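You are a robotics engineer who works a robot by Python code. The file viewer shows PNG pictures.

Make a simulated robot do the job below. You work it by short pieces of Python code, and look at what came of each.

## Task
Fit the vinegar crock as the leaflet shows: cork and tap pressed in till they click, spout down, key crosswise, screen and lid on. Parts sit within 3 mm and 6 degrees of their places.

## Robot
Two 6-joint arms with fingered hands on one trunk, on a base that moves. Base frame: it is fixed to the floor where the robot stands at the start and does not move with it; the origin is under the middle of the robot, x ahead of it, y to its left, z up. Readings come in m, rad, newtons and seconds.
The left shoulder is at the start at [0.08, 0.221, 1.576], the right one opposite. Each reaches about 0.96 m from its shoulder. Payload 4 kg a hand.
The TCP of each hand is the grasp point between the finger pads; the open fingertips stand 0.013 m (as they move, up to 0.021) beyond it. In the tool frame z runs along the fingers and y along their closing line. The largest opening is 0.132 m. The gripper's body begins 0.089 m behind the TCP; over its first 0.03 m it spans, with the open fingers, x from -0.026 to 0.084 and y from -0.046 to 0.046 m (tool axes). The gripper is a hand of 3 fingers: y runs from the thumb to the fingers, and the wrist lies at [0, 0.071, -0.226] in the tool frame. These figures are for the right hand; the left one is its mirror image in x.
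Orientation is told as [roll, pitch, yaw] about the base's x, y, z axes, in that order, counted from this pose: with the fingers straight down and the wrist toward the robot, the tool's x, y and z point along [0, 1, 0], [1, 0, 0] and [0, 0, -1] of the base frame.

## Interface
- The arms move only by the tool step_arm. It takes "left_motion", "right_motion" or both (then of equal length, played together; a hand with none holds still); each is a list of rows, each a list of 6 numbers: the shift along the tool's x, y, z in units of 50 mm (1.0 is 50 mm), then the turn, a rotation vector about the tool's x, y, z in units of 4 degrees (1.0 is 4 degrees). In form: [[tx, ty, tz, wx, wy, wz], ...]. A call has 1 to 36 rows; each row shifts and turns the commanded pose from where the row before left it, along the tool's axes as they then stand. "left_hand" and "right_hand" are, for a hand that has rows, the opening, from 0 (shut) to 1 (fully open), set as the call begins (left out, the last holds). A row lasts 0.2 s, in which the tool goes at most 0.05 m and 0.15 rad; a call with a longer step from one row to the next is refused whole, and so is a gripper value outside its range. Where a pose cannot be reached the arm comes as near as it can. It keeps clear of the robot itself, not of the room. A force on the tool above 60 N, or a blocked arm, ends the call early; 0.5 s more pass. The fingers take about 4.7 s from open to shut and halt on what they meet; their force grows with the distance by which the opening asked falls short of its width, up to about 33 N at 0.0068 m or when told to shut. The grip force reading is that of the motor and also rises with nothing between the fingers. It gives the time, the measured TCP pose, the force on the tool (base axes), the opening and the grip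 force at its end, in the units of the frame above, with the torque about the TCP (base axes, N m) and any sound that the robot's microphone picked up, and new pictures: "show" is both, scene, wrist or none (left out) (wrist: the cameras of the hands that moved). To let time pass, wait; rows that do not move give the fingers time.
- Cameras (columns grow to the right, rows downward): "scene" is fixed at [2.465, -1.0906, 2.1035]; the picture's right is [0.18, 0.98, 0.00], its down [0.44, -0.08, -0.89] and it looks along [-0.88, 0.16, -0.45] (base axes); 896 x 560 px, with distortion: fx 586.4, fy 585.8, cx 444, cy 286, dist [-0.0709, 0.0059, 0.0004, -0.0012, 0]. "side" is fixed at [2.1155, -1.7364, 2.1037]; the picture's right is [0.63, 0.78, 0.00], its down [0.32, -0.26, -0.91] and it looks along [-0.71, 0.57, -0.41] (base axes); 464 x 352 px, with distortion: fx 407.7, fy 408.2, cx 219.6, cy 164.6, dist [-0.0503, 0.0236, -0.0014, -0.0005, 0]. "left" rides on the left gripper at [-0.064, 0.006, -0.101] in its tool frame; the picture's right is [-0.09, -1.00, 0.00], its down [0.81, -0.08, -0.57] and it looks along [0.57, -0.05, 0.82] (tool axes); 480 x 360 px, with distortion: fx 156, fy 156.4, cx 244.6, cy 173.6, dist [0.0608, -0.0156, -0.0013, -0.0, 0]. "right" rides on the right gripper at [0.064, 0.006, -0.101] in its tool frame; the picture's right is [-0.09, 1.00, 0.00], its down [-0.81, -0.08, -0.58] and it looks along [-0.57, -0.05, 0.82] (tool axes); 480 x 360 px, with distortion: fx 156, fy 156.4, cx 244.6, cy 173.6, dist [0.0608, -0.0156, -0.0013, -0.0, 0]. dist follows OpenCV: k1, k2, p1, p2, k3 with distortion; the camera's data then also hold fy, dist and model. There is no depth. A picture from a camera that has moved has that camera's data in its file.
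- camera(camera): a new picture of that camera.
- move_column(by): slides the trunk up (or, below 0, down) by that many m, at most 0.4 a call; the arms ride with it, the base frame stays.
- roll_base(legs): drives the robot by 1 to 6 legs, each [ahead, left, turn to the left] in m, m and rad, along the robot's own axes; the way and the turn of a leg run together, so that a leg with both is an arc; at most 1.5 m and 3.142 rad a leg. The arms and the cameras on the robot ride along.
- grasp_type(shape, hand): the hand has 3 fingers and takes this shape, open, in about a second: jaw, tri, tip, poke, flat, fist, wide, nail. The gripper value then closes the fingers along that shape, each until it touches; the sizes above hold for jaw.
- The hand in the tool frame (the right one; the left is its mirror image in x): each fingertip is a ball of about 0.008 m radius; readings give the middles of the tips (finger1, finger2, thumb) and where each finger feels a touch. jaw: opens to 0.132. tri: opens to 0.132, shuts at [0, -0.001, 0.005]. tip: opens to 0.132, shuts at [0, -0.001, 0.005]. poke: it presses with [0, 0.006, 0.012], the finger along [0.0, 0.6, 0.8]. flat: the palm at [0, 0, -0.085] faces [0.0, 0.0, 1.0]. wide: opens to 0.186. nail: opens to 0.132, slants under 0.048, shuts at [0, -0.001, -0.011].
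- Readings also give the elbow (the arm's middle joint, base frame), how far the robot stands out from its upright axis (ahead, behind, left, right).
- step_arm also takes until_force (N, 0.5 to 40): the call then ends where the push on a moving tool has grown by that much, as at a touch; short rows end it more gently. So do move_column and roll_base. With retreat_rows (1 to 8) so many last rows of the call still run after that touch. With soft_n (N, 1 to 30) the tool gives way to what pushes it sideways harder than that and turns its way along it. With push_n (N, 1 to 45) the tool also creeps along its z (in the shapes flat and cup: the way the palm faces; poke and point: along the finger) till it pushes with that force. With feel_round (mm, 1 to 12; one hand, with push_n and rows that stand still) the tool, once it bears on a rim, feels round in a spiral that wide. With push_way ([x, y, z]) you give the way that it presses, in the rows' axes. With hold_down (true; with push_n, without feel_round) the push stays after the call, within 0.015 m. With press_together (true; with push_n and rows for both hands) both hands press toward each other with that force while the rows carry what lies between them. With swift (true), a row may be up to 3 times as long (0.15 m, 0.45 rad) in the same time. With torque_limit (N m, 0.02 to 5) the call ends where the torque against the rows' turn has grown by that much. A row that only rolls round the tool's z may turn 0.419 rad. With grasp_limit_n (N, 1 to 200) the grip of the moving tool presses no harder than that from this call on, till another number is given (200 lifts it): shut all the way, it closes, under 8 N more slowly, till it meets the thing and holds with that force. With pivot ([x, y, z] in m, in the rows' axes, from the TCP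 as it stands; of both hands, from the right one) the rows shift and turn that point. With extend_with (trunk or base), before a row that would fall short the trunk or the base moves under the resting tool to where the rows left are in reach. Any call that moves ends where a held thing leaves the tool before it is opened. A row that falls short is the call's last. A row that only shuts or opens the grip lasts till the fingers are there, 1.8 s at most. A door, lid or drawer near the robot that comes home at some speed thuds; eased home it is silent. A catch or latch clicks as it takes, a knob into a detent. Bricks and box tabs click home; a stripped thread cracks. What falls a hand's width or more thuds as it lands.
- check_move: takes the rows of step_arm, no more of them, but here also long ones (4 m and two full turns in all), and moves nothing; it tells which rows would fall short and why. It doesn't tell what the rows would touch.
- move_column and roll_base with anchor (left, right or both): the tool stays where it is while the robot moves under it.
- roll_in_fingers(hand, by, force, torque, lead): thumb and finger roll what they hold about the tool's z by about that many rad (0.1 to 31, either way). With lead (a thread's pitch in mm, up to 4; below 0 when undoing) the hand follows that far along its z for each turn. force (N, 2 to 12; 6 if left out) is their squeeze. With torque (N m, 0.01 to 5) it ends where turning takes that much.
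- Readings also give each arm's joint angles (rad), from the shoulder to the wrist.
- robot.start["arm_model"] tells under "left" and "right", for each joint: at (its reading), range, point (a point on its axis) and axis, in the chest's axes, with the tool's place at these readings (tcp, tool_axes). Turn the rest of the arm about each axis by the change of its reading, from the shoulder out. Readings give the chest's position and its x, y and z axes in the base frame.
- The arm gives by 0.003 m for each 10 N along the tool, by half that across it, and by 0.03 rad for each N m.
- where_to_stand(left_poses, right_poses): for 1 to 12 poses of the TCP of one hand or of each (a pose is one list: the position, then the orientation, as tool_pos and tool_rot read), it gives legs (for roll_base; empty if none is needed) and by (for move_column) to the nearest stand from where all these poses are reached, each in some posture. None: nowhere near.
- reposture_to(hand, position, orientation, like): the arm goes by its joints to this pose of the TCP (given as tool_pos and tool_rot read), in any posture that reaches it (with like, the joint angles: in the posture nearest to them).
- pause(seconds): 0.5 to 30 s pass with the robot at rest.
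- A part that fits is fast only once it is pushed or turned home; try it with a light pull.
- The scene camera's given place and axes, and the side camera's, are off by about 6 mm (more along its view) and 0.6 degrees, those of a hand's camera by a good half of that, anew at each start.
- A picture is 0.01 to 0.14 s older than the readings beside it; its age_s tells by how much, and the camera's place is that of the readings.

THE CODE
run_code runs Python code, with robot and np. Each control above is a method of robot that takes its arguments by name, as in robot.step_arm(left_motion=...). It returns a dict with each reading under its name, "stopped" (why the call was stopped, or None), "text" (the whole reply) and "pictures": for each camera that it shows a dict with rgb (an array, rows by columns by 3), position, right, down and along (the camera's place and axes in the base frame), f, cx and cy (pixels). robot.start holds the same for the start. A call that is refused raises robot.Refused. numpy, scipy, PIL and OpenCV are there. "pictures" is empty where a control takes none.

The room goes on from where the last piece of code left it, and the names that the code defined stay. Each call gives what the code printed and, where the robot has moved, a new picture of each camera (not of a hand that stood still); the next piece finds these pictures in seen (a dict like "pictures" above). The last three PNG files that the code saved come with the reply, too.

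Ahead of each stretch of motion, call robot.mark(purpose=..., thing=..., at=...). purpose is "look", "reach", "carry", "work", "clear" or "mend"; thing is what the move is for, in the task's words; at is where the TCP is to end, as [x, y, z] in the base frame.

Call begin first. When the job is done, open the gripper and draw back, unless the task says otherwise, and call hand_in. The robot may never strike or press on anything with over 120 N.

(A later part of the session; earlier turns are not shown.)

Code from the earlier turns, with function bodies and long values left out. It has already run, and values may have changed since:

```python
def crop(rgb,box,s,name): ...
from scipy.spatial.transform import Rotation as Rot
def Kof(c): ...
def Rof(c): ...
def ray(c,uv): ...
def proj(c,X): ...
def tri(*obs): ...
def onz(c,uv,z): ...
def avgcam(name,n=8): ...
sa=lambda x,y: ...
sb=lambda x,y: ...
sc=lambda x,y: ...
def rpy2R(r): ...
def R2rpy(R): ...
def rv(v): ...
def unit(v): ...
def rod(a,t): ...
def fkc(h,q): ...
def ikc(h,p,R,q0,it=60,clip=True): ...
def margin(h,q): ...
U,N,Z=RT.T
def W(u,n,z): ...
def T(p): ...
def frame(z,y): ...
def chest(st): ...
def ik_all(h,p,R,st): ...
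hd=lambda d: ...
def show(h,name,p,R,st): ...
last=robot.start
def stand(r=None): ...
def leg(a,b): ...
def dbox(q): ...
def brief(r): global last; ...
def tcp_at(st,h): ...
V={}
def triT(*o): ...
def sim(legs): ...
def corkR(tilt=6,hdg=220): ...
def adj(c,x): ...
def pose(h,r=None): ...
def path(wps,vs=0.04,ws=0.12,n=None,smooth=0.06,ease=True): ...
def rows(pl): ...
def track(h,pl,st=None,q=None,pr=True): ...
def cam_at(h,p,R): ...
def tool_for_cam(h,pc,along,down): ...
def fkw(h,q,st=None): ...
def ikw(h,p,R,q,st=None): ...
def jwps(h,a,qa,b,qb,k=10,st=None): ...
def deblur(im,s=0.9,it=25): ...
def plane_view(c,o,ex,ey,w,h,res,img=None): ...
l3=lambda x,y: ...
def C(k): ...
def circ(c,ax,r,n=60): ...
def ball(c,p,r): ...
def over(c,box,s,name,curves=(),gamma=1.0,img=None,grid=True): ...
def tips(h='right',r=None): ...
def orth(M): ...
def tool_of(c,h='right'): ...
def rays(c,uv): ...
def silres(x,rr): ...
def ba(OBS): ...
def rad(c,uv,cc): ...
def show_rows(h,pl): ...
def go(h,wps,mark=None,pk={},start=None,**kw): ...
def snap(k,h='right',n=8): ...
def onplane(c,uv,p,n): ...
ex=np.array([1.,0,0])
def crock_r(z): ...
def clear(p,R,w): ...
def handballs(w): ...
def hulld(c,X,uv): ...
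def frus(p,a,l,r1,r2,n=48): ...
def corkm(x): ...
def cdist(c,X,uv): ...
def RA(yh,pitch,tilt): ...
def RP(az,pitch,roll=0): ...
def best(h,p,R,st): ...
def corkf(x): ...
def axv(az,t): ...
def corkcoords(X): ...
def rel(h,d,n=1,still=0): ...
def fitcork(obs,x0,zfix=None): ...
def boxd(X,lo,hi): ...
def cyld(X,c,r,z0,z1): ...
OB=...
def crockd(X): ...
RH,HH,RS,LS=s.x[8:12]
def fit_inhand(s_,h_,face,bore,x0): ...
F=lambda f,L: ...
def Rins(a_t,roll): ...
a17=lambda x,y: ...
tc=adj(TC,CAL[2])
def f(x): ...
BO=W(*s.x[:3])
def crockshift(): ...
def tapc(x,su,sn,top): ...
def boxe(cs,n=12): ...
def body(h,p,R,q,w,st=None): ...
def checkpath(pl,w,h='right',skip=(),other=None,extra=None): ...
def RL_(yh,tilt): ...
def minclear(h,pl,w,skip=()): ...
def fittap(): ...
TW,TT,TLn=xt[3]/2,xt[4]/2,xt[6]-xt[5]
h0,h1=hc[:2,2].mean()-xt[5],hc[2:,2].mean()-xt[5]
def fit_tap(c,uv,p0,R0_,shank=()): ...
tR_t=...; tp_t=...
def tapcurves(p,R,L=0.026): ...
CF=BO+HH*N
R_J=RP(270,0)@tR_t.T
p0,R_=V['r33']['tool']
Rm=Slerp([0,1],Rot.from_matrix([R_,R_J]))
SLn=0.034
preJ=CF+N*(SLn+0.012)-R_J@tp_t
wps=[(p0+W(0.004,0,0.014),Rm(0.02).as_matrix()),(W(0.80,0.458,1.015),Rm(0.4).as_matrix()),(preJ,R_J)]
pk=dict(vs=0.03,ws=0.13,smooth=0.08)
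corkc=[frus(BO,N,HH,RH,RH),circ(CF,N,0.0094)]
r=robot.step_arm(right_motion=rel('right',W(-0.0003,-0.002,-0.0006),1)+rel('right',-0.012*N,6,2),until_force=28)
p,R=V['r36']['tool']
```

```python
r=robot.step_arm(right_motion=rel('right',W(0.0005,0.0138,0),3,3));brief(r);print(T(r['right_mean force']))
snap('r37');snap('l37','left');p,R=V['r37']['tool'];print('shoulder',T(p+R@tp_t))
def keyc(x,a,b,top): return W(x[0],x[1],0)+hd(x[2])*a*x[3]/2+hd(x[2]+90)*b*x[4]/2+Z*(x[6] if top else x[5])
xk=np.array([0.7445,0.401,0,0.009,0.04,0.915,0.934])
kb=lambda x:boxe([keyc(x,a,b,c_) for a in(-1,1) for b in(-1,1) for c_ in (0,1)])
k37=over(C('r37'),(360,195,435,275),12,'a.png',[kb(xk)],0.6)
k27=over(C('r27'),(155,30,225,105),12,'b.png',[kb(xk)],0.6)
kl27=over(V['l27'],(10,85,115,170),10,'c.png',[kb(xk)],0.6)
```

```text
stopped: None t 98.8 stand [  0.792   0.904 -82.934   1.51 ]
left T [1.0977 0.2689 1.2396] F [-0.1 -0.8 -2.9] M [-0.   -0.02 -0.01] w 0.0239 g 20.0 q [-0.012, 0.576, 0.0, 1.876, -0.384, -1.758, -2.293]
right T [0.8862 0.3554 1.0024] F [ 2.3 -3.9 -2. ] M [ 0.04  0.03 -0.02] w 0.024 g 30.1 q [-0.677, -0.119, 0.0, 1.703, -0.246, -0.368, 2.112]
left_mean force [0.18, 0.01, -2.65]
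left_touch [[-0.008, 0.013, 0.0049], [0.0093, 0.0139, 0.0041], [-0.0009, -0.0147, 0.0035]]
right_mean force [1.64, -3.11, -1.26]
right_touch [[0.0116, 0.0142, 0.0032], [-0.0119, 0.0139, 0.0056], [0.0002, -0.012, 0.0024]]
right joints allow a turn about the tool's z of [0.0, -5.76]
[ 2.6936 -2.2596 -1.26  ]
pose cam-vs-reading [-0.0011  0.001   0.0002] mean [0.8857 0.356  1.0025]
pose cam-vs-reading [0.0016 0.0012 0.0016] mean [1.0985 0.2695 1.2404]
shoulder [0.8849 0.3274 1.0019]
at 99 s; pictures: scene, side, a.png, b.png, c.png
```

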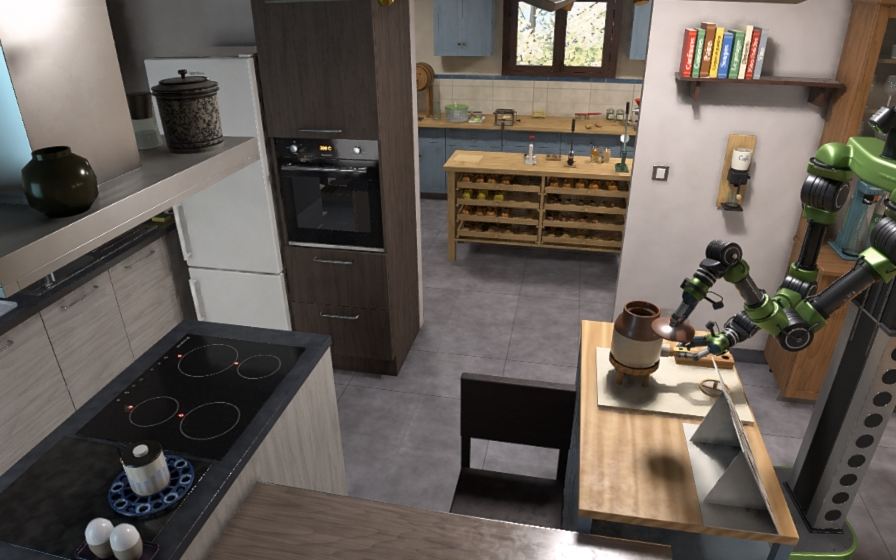

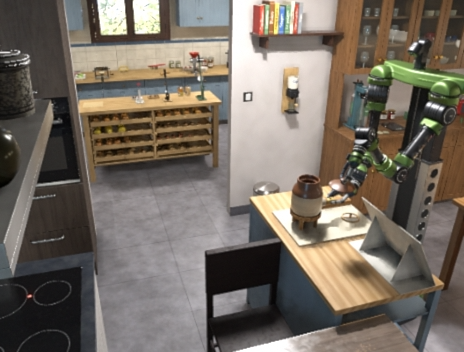

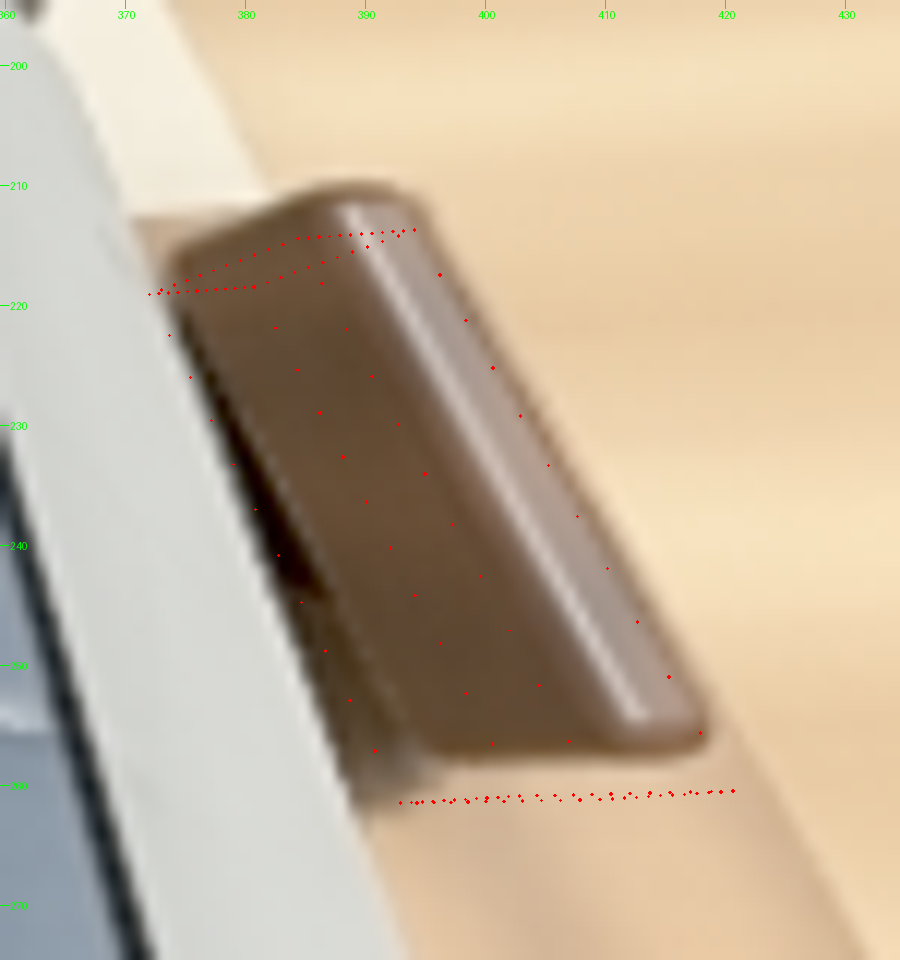

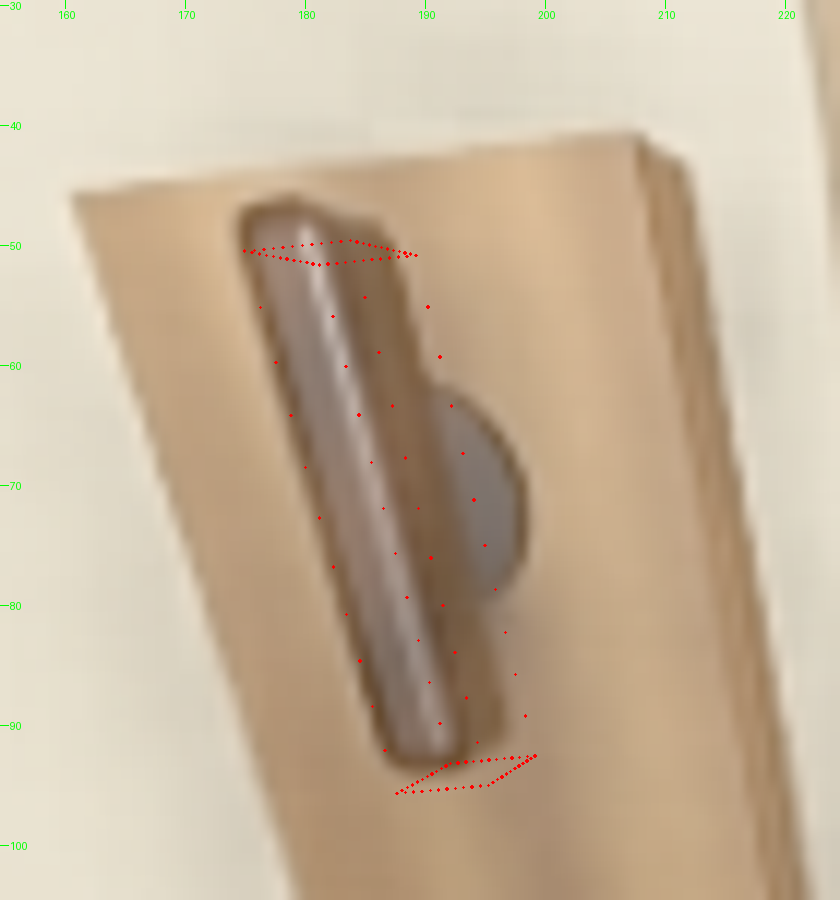

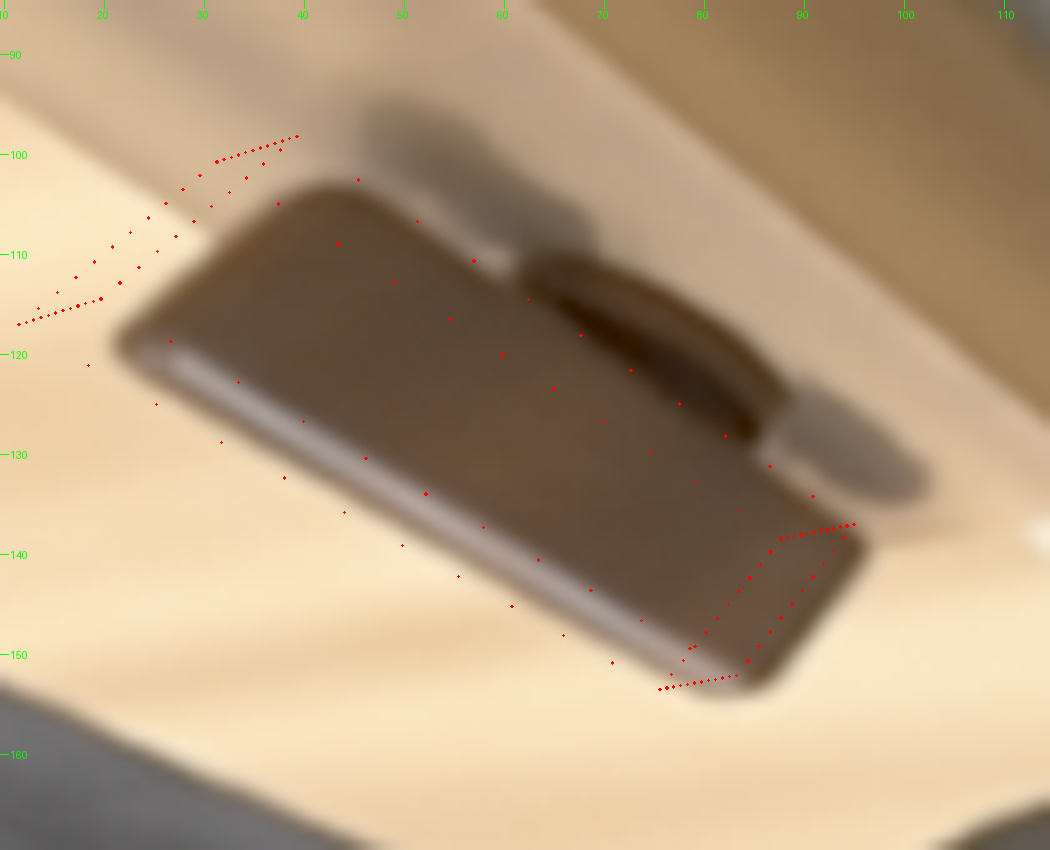

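```python
xk=np.array([0.7445,0.398,0,0.008,0.04,0.917,0.935])
OB['tap']=lambda X:np.minimum(boxd(X,[0.872,0.327,0.99],[0.898,0.374,1.014]),boxd(X,[0.877,0.37,0.96],[0.893,0.41,1.01]))
OB['key']=lambda X:boxd(X,[0.7405,0.378,0],[0.7485,0.418,0.935])
st=stand();KH=W(0.885,0.3278+(h0+h1)/2,1.0017+TT);print(T(KH))
for nm,p_,R_ in [('pick -u',W(0.7445,0.398,0.932),RP(270,90)),('pick +u',W(0.7445,0.398,0.932),RP(90,90)),('up +u',W(0.7445,0.398,0.98),RP(90,90)),('pick +u t10',W(0.7445,0.398,0.932),RP(90,100)),('up +u t10',W(0.7445,0.398,0.98),RP(90,100)),
   ('ins +n',KH+0.02*Z,RP(180,90)),('pre +n',KH+0.06*Z,RP(180,90)),('ins +n t10',KH+0.02*Z,RP(180,100)),('pre +n t10',KH+0.06*Z,RP(180,100)),('ins -n',KH+0.02*Z,RP(0,75)),
   ('screen',W(0.905,0.486,0.9),RP(180,100)),('screen',W(0.905,0.486,0.9),RP(150,95)),('top',W(0.886,0.203,1.21),RP(180,100)),('top',W(0.886,0.203,1.21),RP(165,100)),('top',W(0.886,0.203,1.21),RP(150,95))]:
    print(nm,best('right',p_,R_,st),clear(p_,R_,0.02)[0])
```

```text
[0.885  0.3532 1.0135]
pick -u (np.float64(0.0), [-0.1, 0.08, 0.0, 1.64, 0.68, -1.55, 1.85]) 0.0918
pick +u (np.float64(0.0), [-0.4, 0.23, 0.0, 1.46, -0.66, -2.0, -1.23]) 0.0939
up +u (np.float64(0.036), [-0.4, 0.24, 0.0, 1.59, -0.7, -2.01, -1.33]) 0.1047
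pick +u t10 (np.float64(0.0), [-0.45, 0.14, 0.0, 1.57, -0.71, -1.92, -1.11]) 0.1121
up +u t10 (np.float64(0.004), [-0.45, 0.15, 0.0, 1.7, -0.75, -2.01, -1.21]) 0.1157
ins +n (np.float64(0.0), [-0.55, 0.32, 0.0, 1.64, 2.72, 1.39, 0.63]) 0.0035
pre +n (np.float64(0.0), [-0.55, 0.35, 0.0, 1.71, 2.73, 1.49, 0.59]) 0.0199
ins +n t10 (np.float64(0.0), [-0.49, 0.25, 0.0, 1.72, -0.27, -1.31, -2.49]) 0.0039
pre +n t10 (np.float64(0.0), [-0.49, 0.29, 0.0, 1.79, -0.27, -1.41, -2.52]) 0.02
ins -n (np.float64(0.109), [-0.31, 0.56, 0.0, 1.24, 0.64, -2.01, 0.65]) 0.0066
screen (np.float64(0.0), [-0.74, -0.02, 0.0, 1.66, 2.67, 1.09, 1.02]) 0.1305
screen (np.float64(0.0), [-0.83, 0.1, 0.0, 1.53, -0.69, -1.49, -1.63]) 0.1396
top (np.float64(0.0), [-0.34, 0.77, 0.0, 1.41, -0.17, -1.48, -2.66]) 0.035
top (np.float64(0.0), [-0.38, 0.77, 0.0, 1.39, 2.79, 1.54, 0.72]) 0.035
top (np.float64(0.0), [-0.43, 0.85, 0.0, 1.26, 2.58, 1.65, 0.92]) 0.036
at 99 s; pictures: none, as the robot has not moved
```

```python
p,R=V['r37']['tool'];print(onplane(tc,(131,215),[0.012,0,0],ex))
robot.mark(purpose='clear',thing='tap',at=(p+0.02*N+0.07*Z).tolist())
brief(robot.step_arm(right_motion=[[0]*6]*2+rel('right',W(0,0.02,0.01),2),right_hand=0.32))
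snap('r38');snap('l38','left')
brief(robot.move_column(by=0.062))
tapw=tapcurves(W(0.885,0.3278,1.0017),RP(270,0))[:1]
f38=over(C('r38'),(180,80,300,210),9,'b.png',tapw,0.9)
fl38=over(V['l38'],(70,0,170,100),10,'a.png',[],0.9)
R_K=RP(90,98);gK=W(0.7445,0.398,0.9275);pK=gK-R_K@np.array([0,-0.0005,0.0043]);preK=pK-R_K[:,2]*0.035
pl=path(jwps('right',pose('right'),last['right_joint angles'],(preK,R_K),[-0.45,0.15,0,1.5,-0.7,-1.85,-1.1],k=16),ws=0.14)
checkpath(pl,0.035,other=('left',[pose('left')],0.024))
```

```text
[ 0.012  -0.047  -0.0473]
stopped: None t 101.8 stand [  0.792   0.904 -82.934   1.511]
left T [1.0966 0.2704 1.2413] F [ 0.2  0.7 -2.5] M [-0.05 -0.01  0.03] w 0.0237 g 20.2 q [-0.012, 0.576, 0.0, 1.873, -0.382, -1.756, -2.293]
right T [0.8849 0.3781 1.0133] F [ 0.1  0.  -1.2] M [-0.03 -0.02 -0.02] w 0.0421 g 0.0 q [-0.724, -0.159, 0.0, 1.773, -0.332, -0.412, 2.204]
left_touch [[-0.0084, 0.0142, 0.0057], [0.0091, 0.0151, 0.003], [0.0001, -0.0127, 0.0039]]
right joints allow a turn about the tool's z of [0.0, -5.76]
pose cam-vs-reading [ 0.0003 -0.0007 -0.0003] mean [0.885  0.3778 1.0131]
pose cam-vs-reading [ 0.0007 -0.0008 -0.0006] mean [1.097  0.2699 1.241 ]
stopped: None t 103.2 stand [  0.792   0.904 -82.934   1.572]
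left T [1.0991 0.2697 1.3017] F [-0.5  0.5 -2.3] M [-0.01 -0.01  0.  ] w 0.0237 g 20.2 q [-0.012, 0.576, 0.0, 1.873, -0.384, -1.756, -2.293]
right T [0.8836 0.3768 1.0743] F [-0.1  0.2 -0.6] M [0.   0.02 0.04] w 0.0421 g 0.1 q [-0.723, -0.159, 0.0, 1.775, -0.332, -0.412, 2.203]
left_touch [[-0.0081, 0.014, 0.0062], [0.0088, 0.0149, 0.0034], [0.0002, -0.0131, 0.0031]]
0 [0.884 0.377 1.074] [-0.71 -0.15  0.    1.76 -0.3  -0.41  2.18] e0.000 [(0.042, 'tap'), (0.06, 'cork')] arms 0.142
1 [0.88  0.373 1.075] [-0.71 -0.15  0.    1.76 -0.3  -0.43  2.11] e0.000 [(0.045, 'tap'), (0.06, 'cork')] arms 0.142
2 [0.873 0.365 1.078] [-0.7  -0.13  0.    1.75 -0.31 -0.49  1.99] e0.000 [(0.049, 'tap'), (0.053, 'cork')] arms 0.141
3 [0.867 0.358 1.08 ] [-0.69 -0.12  0.    1.74 -0.32 -0.55  1.87] e0.000 [(0.048, 'cork'), (0.048, 'tap')] arms 0.142
4 [0.861 0.35  1.082] [-0.68 -0.11  0.    1.73 -0.33 -0.6   1.75] e0.000 [(0.044, 'cork'), (0.044, 'tap')] arms 0.142
5 [0.857 0.343 1.084] [-0.67 -0.1   0.    1.72 -0.35 -0.65  1.63] e0.000 [(0.04, 'tap'), (0.041, 'cork')] arms 0.143
6 [0.853 0.337 1.086] [-0.66 -0.09  0.    1.71 -0.36 -0.71  1.51] e0.000 [(0.033, 'tap'), (0.038, 'cork')] arms 0.144
7 [0.851 0.331 1.086] [-0.65 -0.08  0.    1.7  -0.38 -0.76  1.39] e0.000 [(0.026, 'tap'), (0.033, 'cork')] arms 0.145
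8 [0.849 0.326 1.086] [-0.64 -0.07  0.    1.69 -0.39 -0.81  1.27] e0.000 [(0.02, 'tap'), (0.029, 'cork')] arms 0.146
9 [0.848 0.321 1.085] [-0.63 -0.06  0.    1.68 -0.41 -0.87  1.15] e0.000 [(0.014, 'tap'), (0.026, 'cork')] arms 0.148
10 [0.847 0.317 1.082] [-0.62 -0.05  0.    1.67 -0.42 -0.92  1.03] e0.000 [(0.011, 'tap'), (0.024, 'cork')] arms 0.150
11 [0.846 0.313 1.078] [-0.61 -0.04  0.    1.66 -0.43 -0.98  0.91] e0.000 [(0.012, 'tap'), (0.022, 'crock')] arms 0.151
12 [0.845 0.31  1.073] [-0.6  -0.03  0.    1.65 -0.45 -1.04  0.78] e0.000 [(0.016, 'crock'), (0.018, 'tap')] arms 0.153
13 [0.844 0.308 1.067] [-0.58 -0.02  0.    1.64 -0.46 -1.09  0.66] e0.000 [(0.012, 'crock'), (0.024, 'boss')] arms 0.156
14 [0.842 0.307 1.059] [-0.57 -0.01  0.    1.63 -0.48 -1.15  0.53] e0.000 [(0.009, 'crock'), (0.026, 'boss')] arms 0.158
15 [0.839 0.307 1.051] [-0.56  0.    0.    1.62 -0.49 -1.21  0.41] e0.000 [(0.008, 'crock'), (0.028, 'boss')] arms 0.160
16 [0.836 0.308 1.042] [-0.55  0.01  0.    1.61 -0.51 -1.26  0.28] e0.000 [(0.01, 'crock'), (0.03, 'boss')] arms 0.163
17 [0.832 0.31  1.032] [-0.54  0.03  0.    1.6  -0.52 -1.32  0.15] e0.000 [(0.012, 'crock'), (0.02, 'boss')] arms 0.166
18 [0.826 0.314 1.022] [-0.53  0.04  0.    1.59 -0.54 -1.38  0.02] e0.000 [(0.013, 'boss'), (0.016, 'crock')] arms 0.169
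19 [0.82  0.319 1.012] [-0.52  0.05  0.    1.58 -0.55 -1.44 -0.11] e0.000 [(0.01, 'boss'), (0.014, 'cork')] arms 0.172
20 [0.812 0.325 1.002] [-0.51  0.06  0.    1.57 -0.57 -1.5  -0.24] e0.000 [(0.016, 'boss'), (0.016, 'cork')] arms 0.175
21 [0.803 0.334 0.993] [-0.5   0.07  0.    1.56 -0.58 -1.56 -0.37] e0.000 [(0.022, 'tap'), (0.024, 'cork')] arms 0.178
22 [0.794 0.344 0.985] [-0.49  0.08  0.    1.55 -0.6  -1.62 -0.5 ] e0.000 [(0.028, 'tap'), (0.036, 'cork')] arms 0.181
23 [0.783 0.355 0.978] [-0.48  0.1   0.    1.54 -0.61 -1.68 -0.63] e0.000 [(0.032, 'key'), (0.033, 'tap')] arms 0.183
24 [0.773 0.368 0.973] [-0.47  0.11  0.    1.53 -0.63 -1.74 -0.76] e0.000 [(0.023, 'key'), (0.043, 'tap')] arms 0.186
25 [0.761 0.382 0.97 ] [-0.46  0.12  0.    1.51 -0.65 -1.8  -0.89] e0.000 [(0.021, 'key'), (0.044, 'rack')] arms 0.190
26 [0.75  0.397 0.967] [-0.45  0.14  0.    1.5  -0.67 -1.85 -1.02] e0.000 [(0.024, 'key'), (0.042, 'rack')] arms 0.193
27 [0.745 0.403 0.966] [-0.45  0.14  0.    1.49 -0.68 -1.88 -1.08] e0.000 [(0.025, 'key'), (0.041, 'rack')] arms 0.195
at 103 s; pictures: scene, right, left, side, b.png, a.png
```

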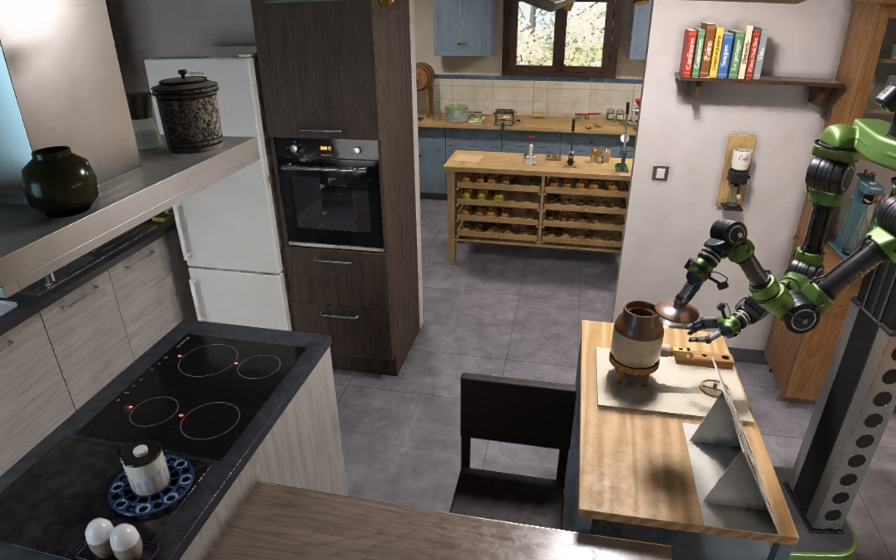

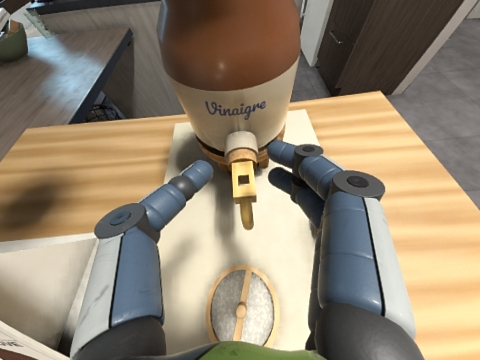

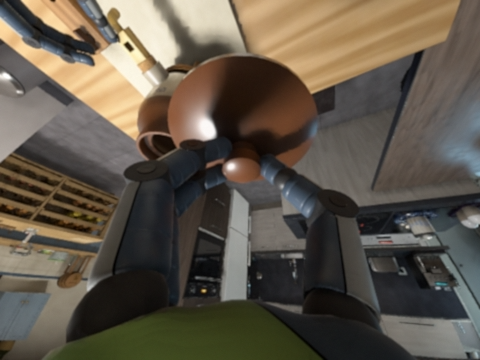

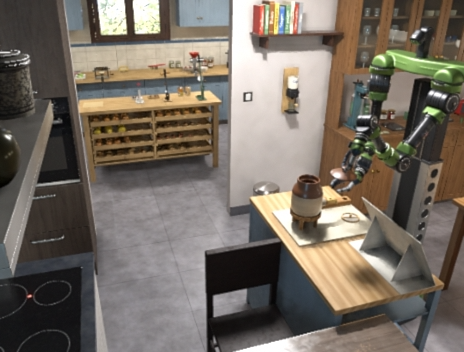

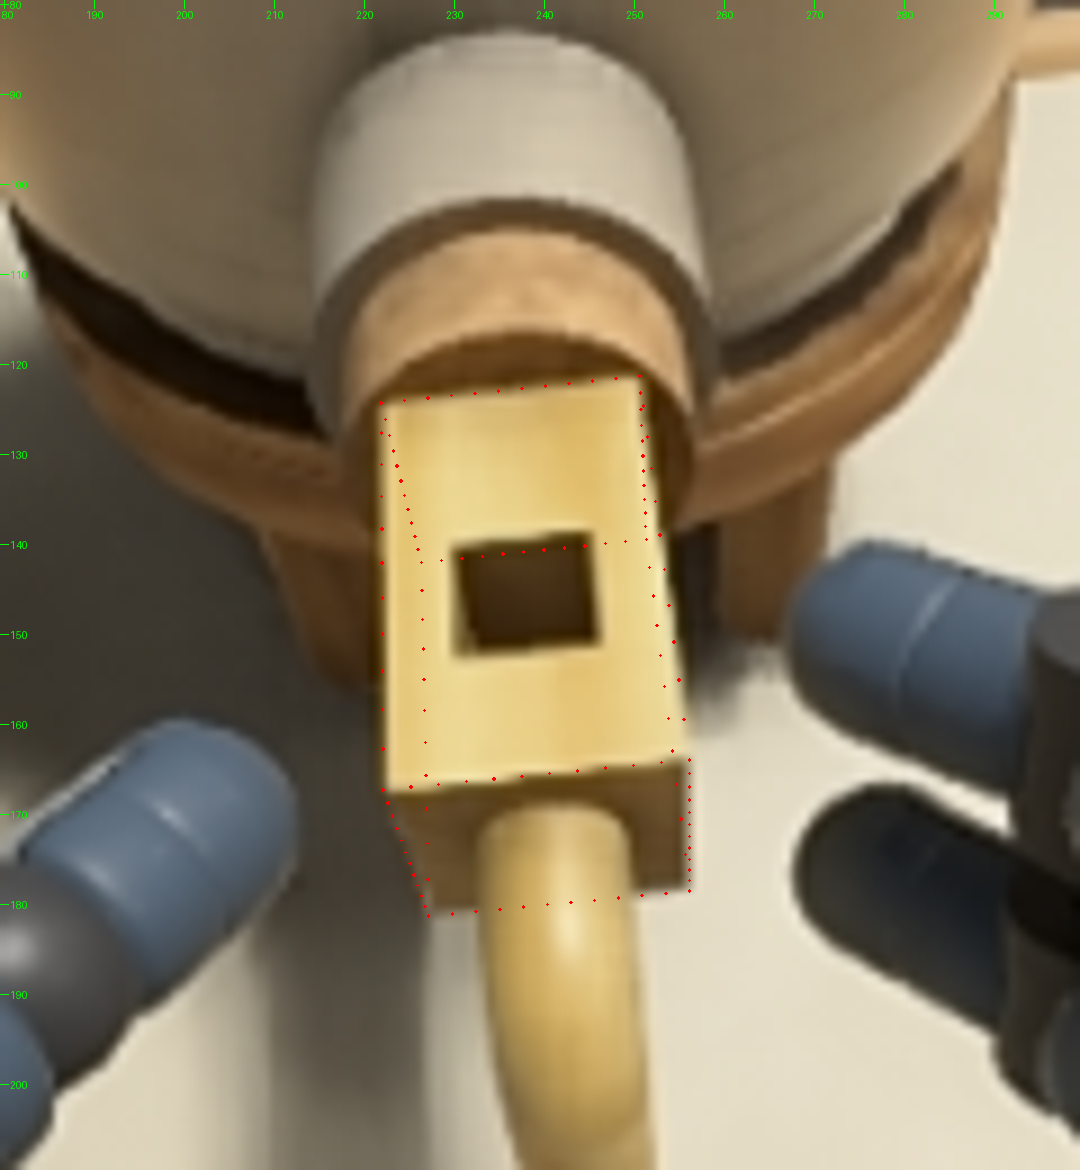

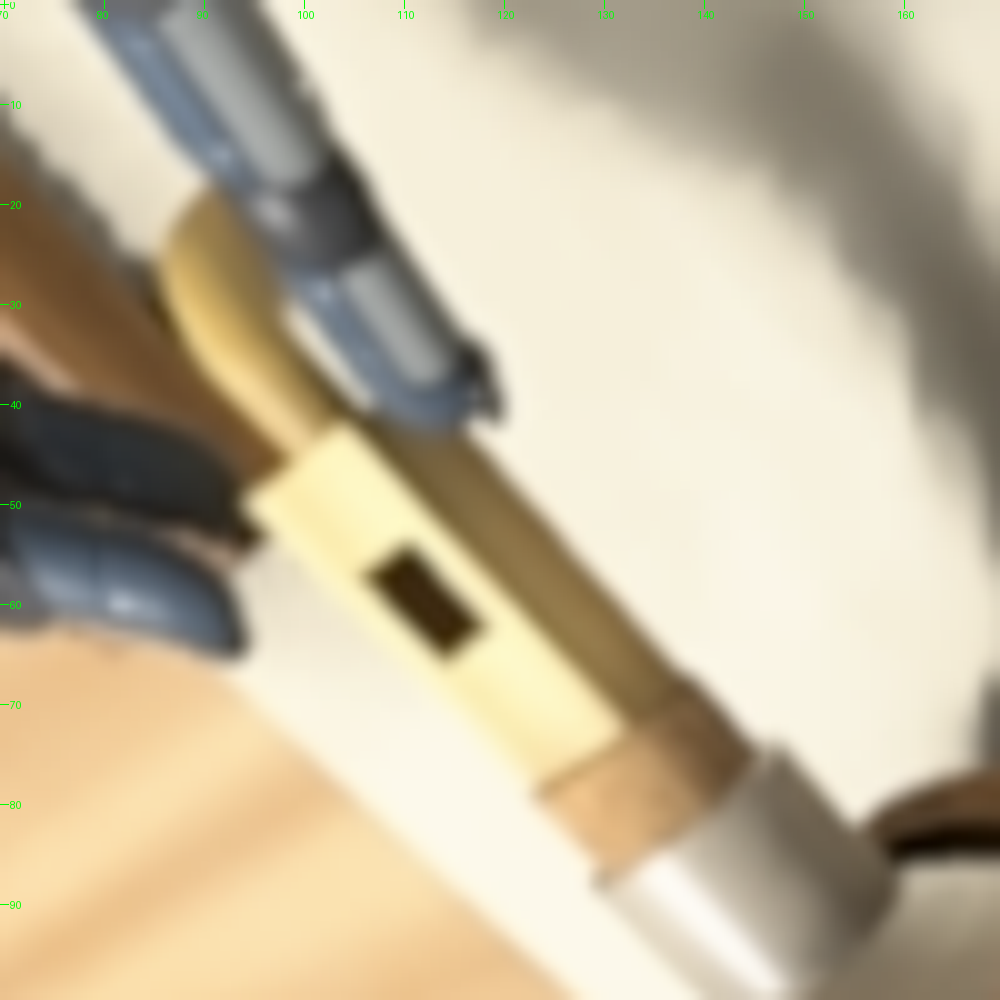

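```python
snap('r39');snap('l39','left')
jw=jwps('right',V['r39']['tool'],last['right_joint angles'],(preK,R_K),[-0.45,0.15,0,1.5,-0.7,-1.85,-1.1],k=16)
a_,b_=jw[0][0],jw[-1][0];ctrl=W(0.775,0.375,1.085)
jw2=[((1-t)**2*a_+2*t*(1-t)*ctrl+t*t*b_,R) for t,(p,R) in zip(np.linspace(0,1,len(jw)),jw)]
pl=path(jw2,ws=0.142,smooth=0.02);show_rows('right',pl);m=minclear('right',pl,0.04);print(m)
if m[0]>=0.02:
    r=go('right',jw2[1:],('reach','key'),dict(ws=0.142,smooth=0.02),start=jw2[0],hand=0.22)
    if r:
        snap('r40');print(T(preK));f40=over(C('r40'),(180,100,300,210),9,'b.png',[kb(xk)],0.7)
else: checkpath(pl,0.04)
```

```text
pose cam-vs-reading [0.0015 0.0009 0.0001] mean [0.8844 0.3772 1.0744]
pose cam-vs-reading [-0.001  -0.001  -0.0001] mean [1.0986 0.2692 1.3017]
27 rows; max err 0.0002 min margin 0.13 max dq [0.02 0.06 0.   0.09 0.05 0.07 0.14] q end [-0.45  0.14  0.    1.49 -0.68 -1.88 -1.08]
(0.018, 'tap')
0 [0.884 0.377 1.074] [-0.71 -0.15  0.    1.76 -0.31 -0.41  2.18] e0.000 [(0.043, 'tap'), (0.061, 'cork')] 
1 [0.881 0.377 1.075] [-0.72 -0.15  0.    1.76 -0.33 -0.43  2.14] e0.000 [(0.046, 'tap'), (0.062, 'cork')] 
2 [0.873 0.377 1.075] [-0.73 -0.15  0.    1.76 -0.38 -0.49  2.07] e0.000 [(0.046, 'tap'), (0.058, 'cork')] 
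3 [0.866 0.377 1.075] [-0.73 -0.16  0.    1.75 -0.41 -0.54  1.98] e0.000 [(0.042, 'tap'), (0.055, 'cork')] 
4 [0.858 0.377 1.075] [-0.74 -0.16  0.    1.75 -0.44 -0.59  1.88] e0.000 [(0.038, 'tap'), (0.052, 'cork')] 
5 [0.851 0.377 1.074] [-0.74 -0.17  0.    1.75 -0.46 -0.64  1.77] e0.000 [(0.033, 'tap'), (0.051, 'cork')] 
6 [0.844 0.378 1.073] [-0.73 -0.18  0.    1.75 -0.48 -0.69  1.66] e0.000 [(0.026, 'tap'), (0.051, 'cork')] 
7 [0.837 0.378 1.072] [-0.73 -0.19  0.    1.75 -0.49 -0.75  1.54] e0.000 [(0.019, 'tap'), (0.052, 'cork')] 
8 [0.831 0.378 1.07 ] [-0.72 -0.2   0.    1.76 -0.5  -0.8   1.41] e0.000 [(0.018, 'tap'), (0.054, 'cork')] 
9 [0.824 0.379 1.068] [-0.71 -0.21  0.    1.77 -0.5  -0.85  1.29] e0.000 [(0.025, 'tap'), (0.058, 'cork')] 
10 [0.818 0.379 1.066] [-0.69 -0.22  0.    1.78 -0.5  -0.9   1.15] e0.000 [(0.036, 'tap'), (0.063, 'cork')] 
11 [0.812 0.38  1.063] [-0.68 -0.23  0.    1.79 -0.51 -0.96  1.02] e0.000 [(0.048, 'tap'), (0.068, 'cork')] 
12 [0.806 0.381 1.06 ] [-0.66 -0.23  0.    1.8  -0.51 -1.02  0.88] e0.000 [(0.059, 'tap'), (0.075, 'cork')] 
13 [0.8   0.382 1.056] [-0.64 -0.24  0.    1.82 -0.51 -1.08  0.74] e0.000 [(0.068, 'tap'), (0.075, 'key')] 
14 [0.795 0.383 1.052] [-0.62 -0.24  0.    1.83 -0.52 -1.14  0.6 ] e0.000 [(0.07, 'key'), (0.076, 'tap')] 
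15 [0.789 0.384 1.048] [-0.6  -0.24  0.    1.84 -0.52 -1.21  0.46] e0.000 [(0.067, 'key'), (0.074, 'tap')] 
16 [0.784 0.385 1.043] [-0.59 -0.23  0.    1.86 -0.53 -1.28  0.31] e0.000 [(0.067, 'key'), (0.071, 'tap')] 
17 [0.779 0.386 1.038] [-0.57 -0.22  0.    1.86 -0.54 -1.35  0.17] e0.000 [(0.067, 'key'), (0.069, 'tap')] 
18 [0.775 0.388 1.032] [-0.55 -0.2   0.    1.86 -0.55 -1.42  0.03] e0.000 [(0.065, 'key'), (0.067, 'tap')] 
19 [0.77  0.389 1.026] [-0.54 -0.18  0.    1.86 -0.56 -1.49 -0.12] e0.000 [(0.063, 'key'), (0.068, 'tap')] 
20 [0.766 0.391 1.02 ] [-0.52 -0.15  0.    1.85 -0.58 -1.55 -0.26] e0.000 [(0.059, 'key'), (0.069, 'tap')] 
21 [0.762 0.392 1.013] [-0.51 -0.12  0.    1.82 -0.59 -1.62 -0.4 ] e0.000 [(0.054, 'key'), (0.071, 'tap')] 
22 [0.759 0.394 1.005] [-0.5  -0.08  0.    1.79 -0.61 -1.68 -0.54] e0.000 [(0.05, 'key'), (0.071, 'tap')] 
23 [0.755 0.396 0.997] [-0.48 -0.04  0.    1.75 -0.63 -1.74 -0.67] e0.000 [(0.045, 'key'), (0.068, 'rack')] 
24 [0.752 0.398 0.989] [-0.47  0.01  0.    1.69 -0.65 -1.79 -0.8 ] e0.000 [(0.04, 'key'), (0.061, 'rack')] 
25 [0.749 0.4   0.98 ] [-0.46  0.06  0.    1.62 -0.66 -1.83 -0.92] e0.000 [(0.035, 'key'), (0.055, 'rack')] 
26 [0.746 0.402 0.971] [-0.45  0.12  0.    1.53 -0.67 -1.87 -1.03] e0.000 [(0.031, 'key'), (0.045, 'rack')] 
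27 [0.745 0.403 0.966] [-0.45  0.14  0.    1.49 -0.68 -1.88 -1.08] e0.000 [(0.027, 'key'), (0.041, 'rack')]
at 103 s; pictures: none, as the robot has not moved
```

```python
ctrl=W(0.745,0.37,1.10)
jw2=[((1-t)**2*a_+2*t*(1-t)*ctrl+t*t*b_,R) for t,(p,R) in zip(np.linspace(0,1,len(jw)),jw)]
pl=path(jw2,ws=0.142,smooth=0.02);show_rows('right',pl);m=minclear('right',pl[:20],0.04);print(m)
if m[0]>=0.025:
    r=go('right',jw2[1:],('reach','key'),dict(ws=0.142,smooth=0.02),start=jw2[0],hand=0.22)
    if r:
        snap('r40');print(T(preK));f40=over(C('r40'),(180,100,300,210),9,'b.png',[kb(xk)],0.7)
```

```text
27 rows; max err 0.0002 min margin 0.13 max dq [0.02 0.06 0.   0.09 0.04 0.07 0.14] q end [-0.45  0.14  0.    1.49 -0.68 -1.88 -1.08]
(0.025, 'tap')
stopped: None t 109.1 stand [  0.792   0.904 -82.934   1.572]
left T [1.0982 0.2702 1.3038] F [-0.9 -0.2 -1.2] M [ 0.   -0.01 -0.02] w 0.0241 g 20.4 q [-0.012, 0.576, 0.0, 1.876, -0.384, -1.759, -2.295]
right T [0.7451 0.4054 0.9684] F [0.5 0.2 0.8] M [0.01 0.04 0.01] w 0.0279 g 0.1 q [-0.452, 0.129, 0.0, 1.518, -0.679, -1.895, -1.082]
left_touch [[-0.0088, 0.0142, 0.0053], [0.0088, 0.0168, 0.0046], [0.0, -0.0124, 0.0028]]
right joints allow a turn about the tool's z of [0.175, -1.92]
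pose cam-vs-reading [0.002  0.0004 0.0012] mean [0.7462 0.4057 0.969 ]
[0.745  0.4035 0.9664]
at 109 s; pictures: scene, right, side, b.png
```

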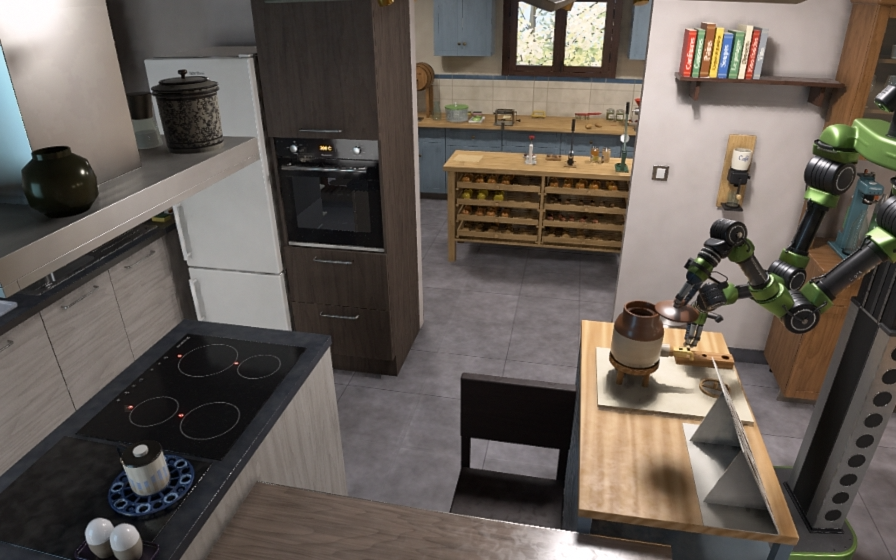

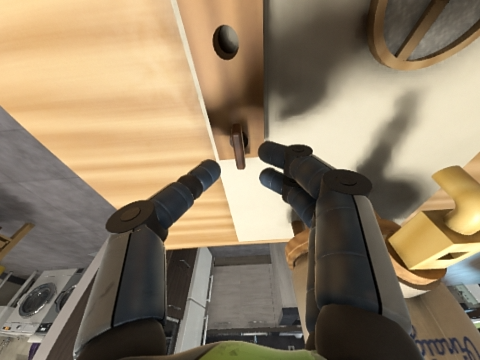

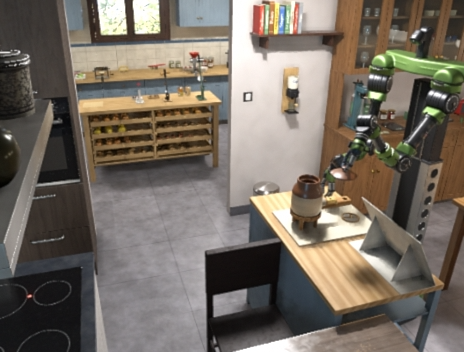

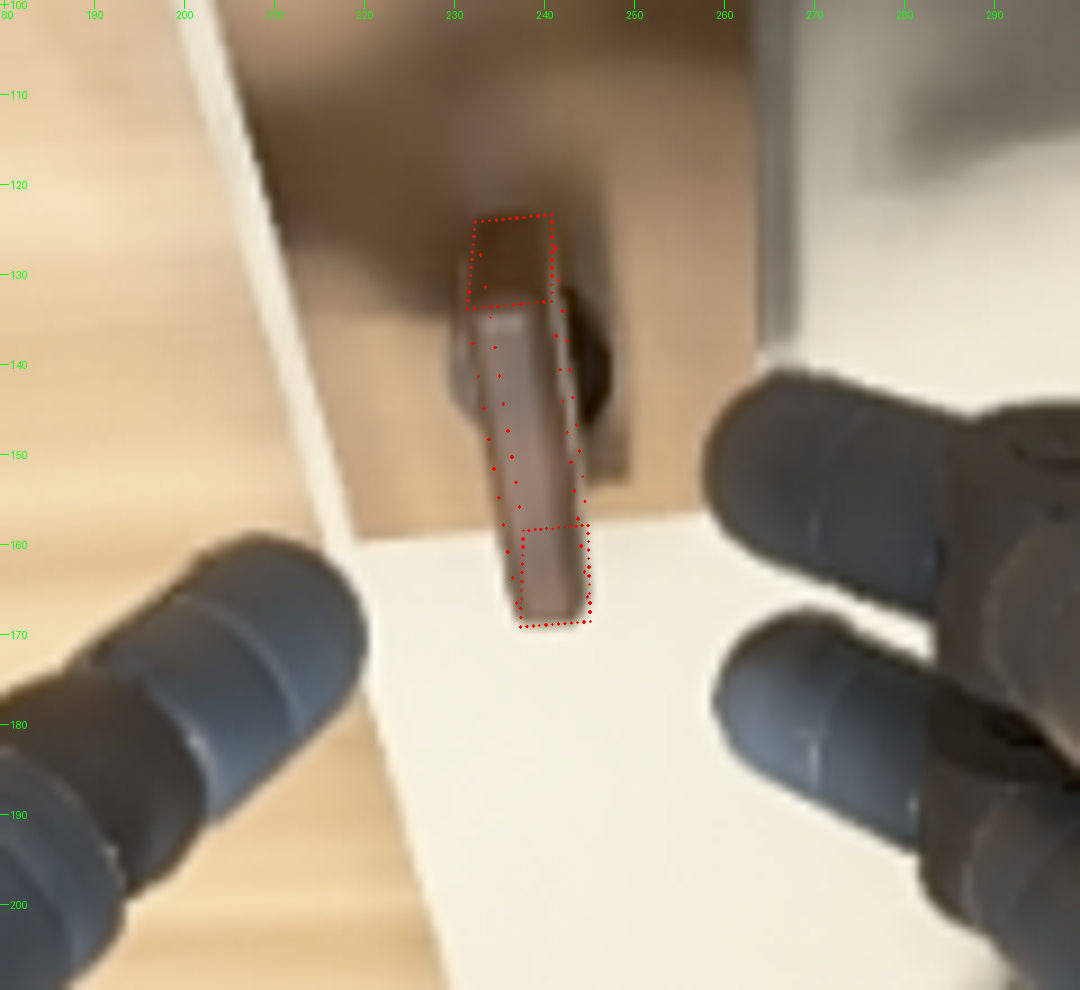

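```python
pK=W(0.7441,0.398,0.928)-R_K@np.array([0,-0.0002,0.0043])
r=go('right',[(pK,R_K)],('reach','key'),dict(vs=0.015),start=V['r40']['tool'],hand=0.17)
snap('r41');p,R=V['r41']['tool'];print(T(pK),[T(p+R@np.array(t)) for t in last['right_fingertips']])
f41=over(C('r41'),(190,115,290,205),10,'a.png',[kb(xk)],0.7)
if np.linalg.norm(p-pK)<0.0025:
    brief(robot.step_arm(right_motion=[[0]*6]*3,right_hand=0.0,grasp_limit_n=14));print(last['right_fingertips'])
    snap('r42');f42=over(C('r42'),(190,115,290,205),10,'b.png',[kb(xk)],0.7)
```

```text
stopped: None t 110.5 stand [  0.792   0.904 -82.934   1.572]
left T [1.0982 0.27   1.3037] F [-0.5 -0.1 -2.2] M [-0.   -0.04 -0.01] w 0.024 g 20.1 q [-0.012, 0.576, 0.0, 1.876, -0.384, -1.759, -2.293]
right T [0.7434 0.3971 0.9299] F [-0.4 -0.9 -0.3] M [-0.01  0.01  0.02] w 0.0224 g 0.2 q [-0.438, 0.154, 0.0, 1.374, -0.661, -1.792, -1.016]
left_touch [[-0.0078, 0.0141, 0.0065], [0.0096, 0.0165, 0.0042], [-0.0004, -0.0116, 0.0027]]
right joints allow a turn about the tool's z of [0.524, -1.92]
pose cam-vs-reading [-0.      0.0005  0.0012] mean [0.7434 0.3973 0.9305]
[0.7443 0.3986 0.9323] [array([0.7626, 0.4084, 0.9235]), array([0.7621, 0.3846, 0.9265]), array([0.7232, 0.3965, 0.9268])]
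stopped: None t 112.0 stand [  0.792   0.904 -82.934   1.572]
left T [1.0985 0.2699 1.3036] F [ 0.5  0.2 -2.7] M [-0.01 -0.01  0.01] w 0.024 g 20.3 q [-0.012, 0.576, 0.0, 1.876, -0.384, -1.759, -2.293]
right T [0.7439 0.3972 0.9296] F [ 0.5 -0.3 -0.5] M [-0.   -0.04  0.02] w 0.0072 g 13.6 q [-0.438, 0.154, 0.0, 1.374, -0.66, -1.792, -1.014]
left_mean force [-0.09, -0.01, -2.08]
left_touch [[-0.0081, 0.0136, 0.0055], [0.0095, 0.0165, 0.0032], [0.0004, -0.0118, 0.0029]]
right_mean force [0.17, -0.06, 0.2]
right_touch [[0.0106, 0.0055, 0.0045], [-0.0109, 0.0035, 0.0053], [0.0008, -0.0048, 0.0026]]
right joints allow a turn about the tool's z of [0.524, -1.92]
[[0.0127, 0.01, 0.0049], [-0.0122, 0.0098, 0.0039], [-0.0001, -0.0119, 0.0028]]
pose cam-vs-reading [-0.0001  0.0005  0.0013] mean [0.7438 0.3974 0.9302]
at 112 s; pictures: scene, right, side, a.png, b.png
```

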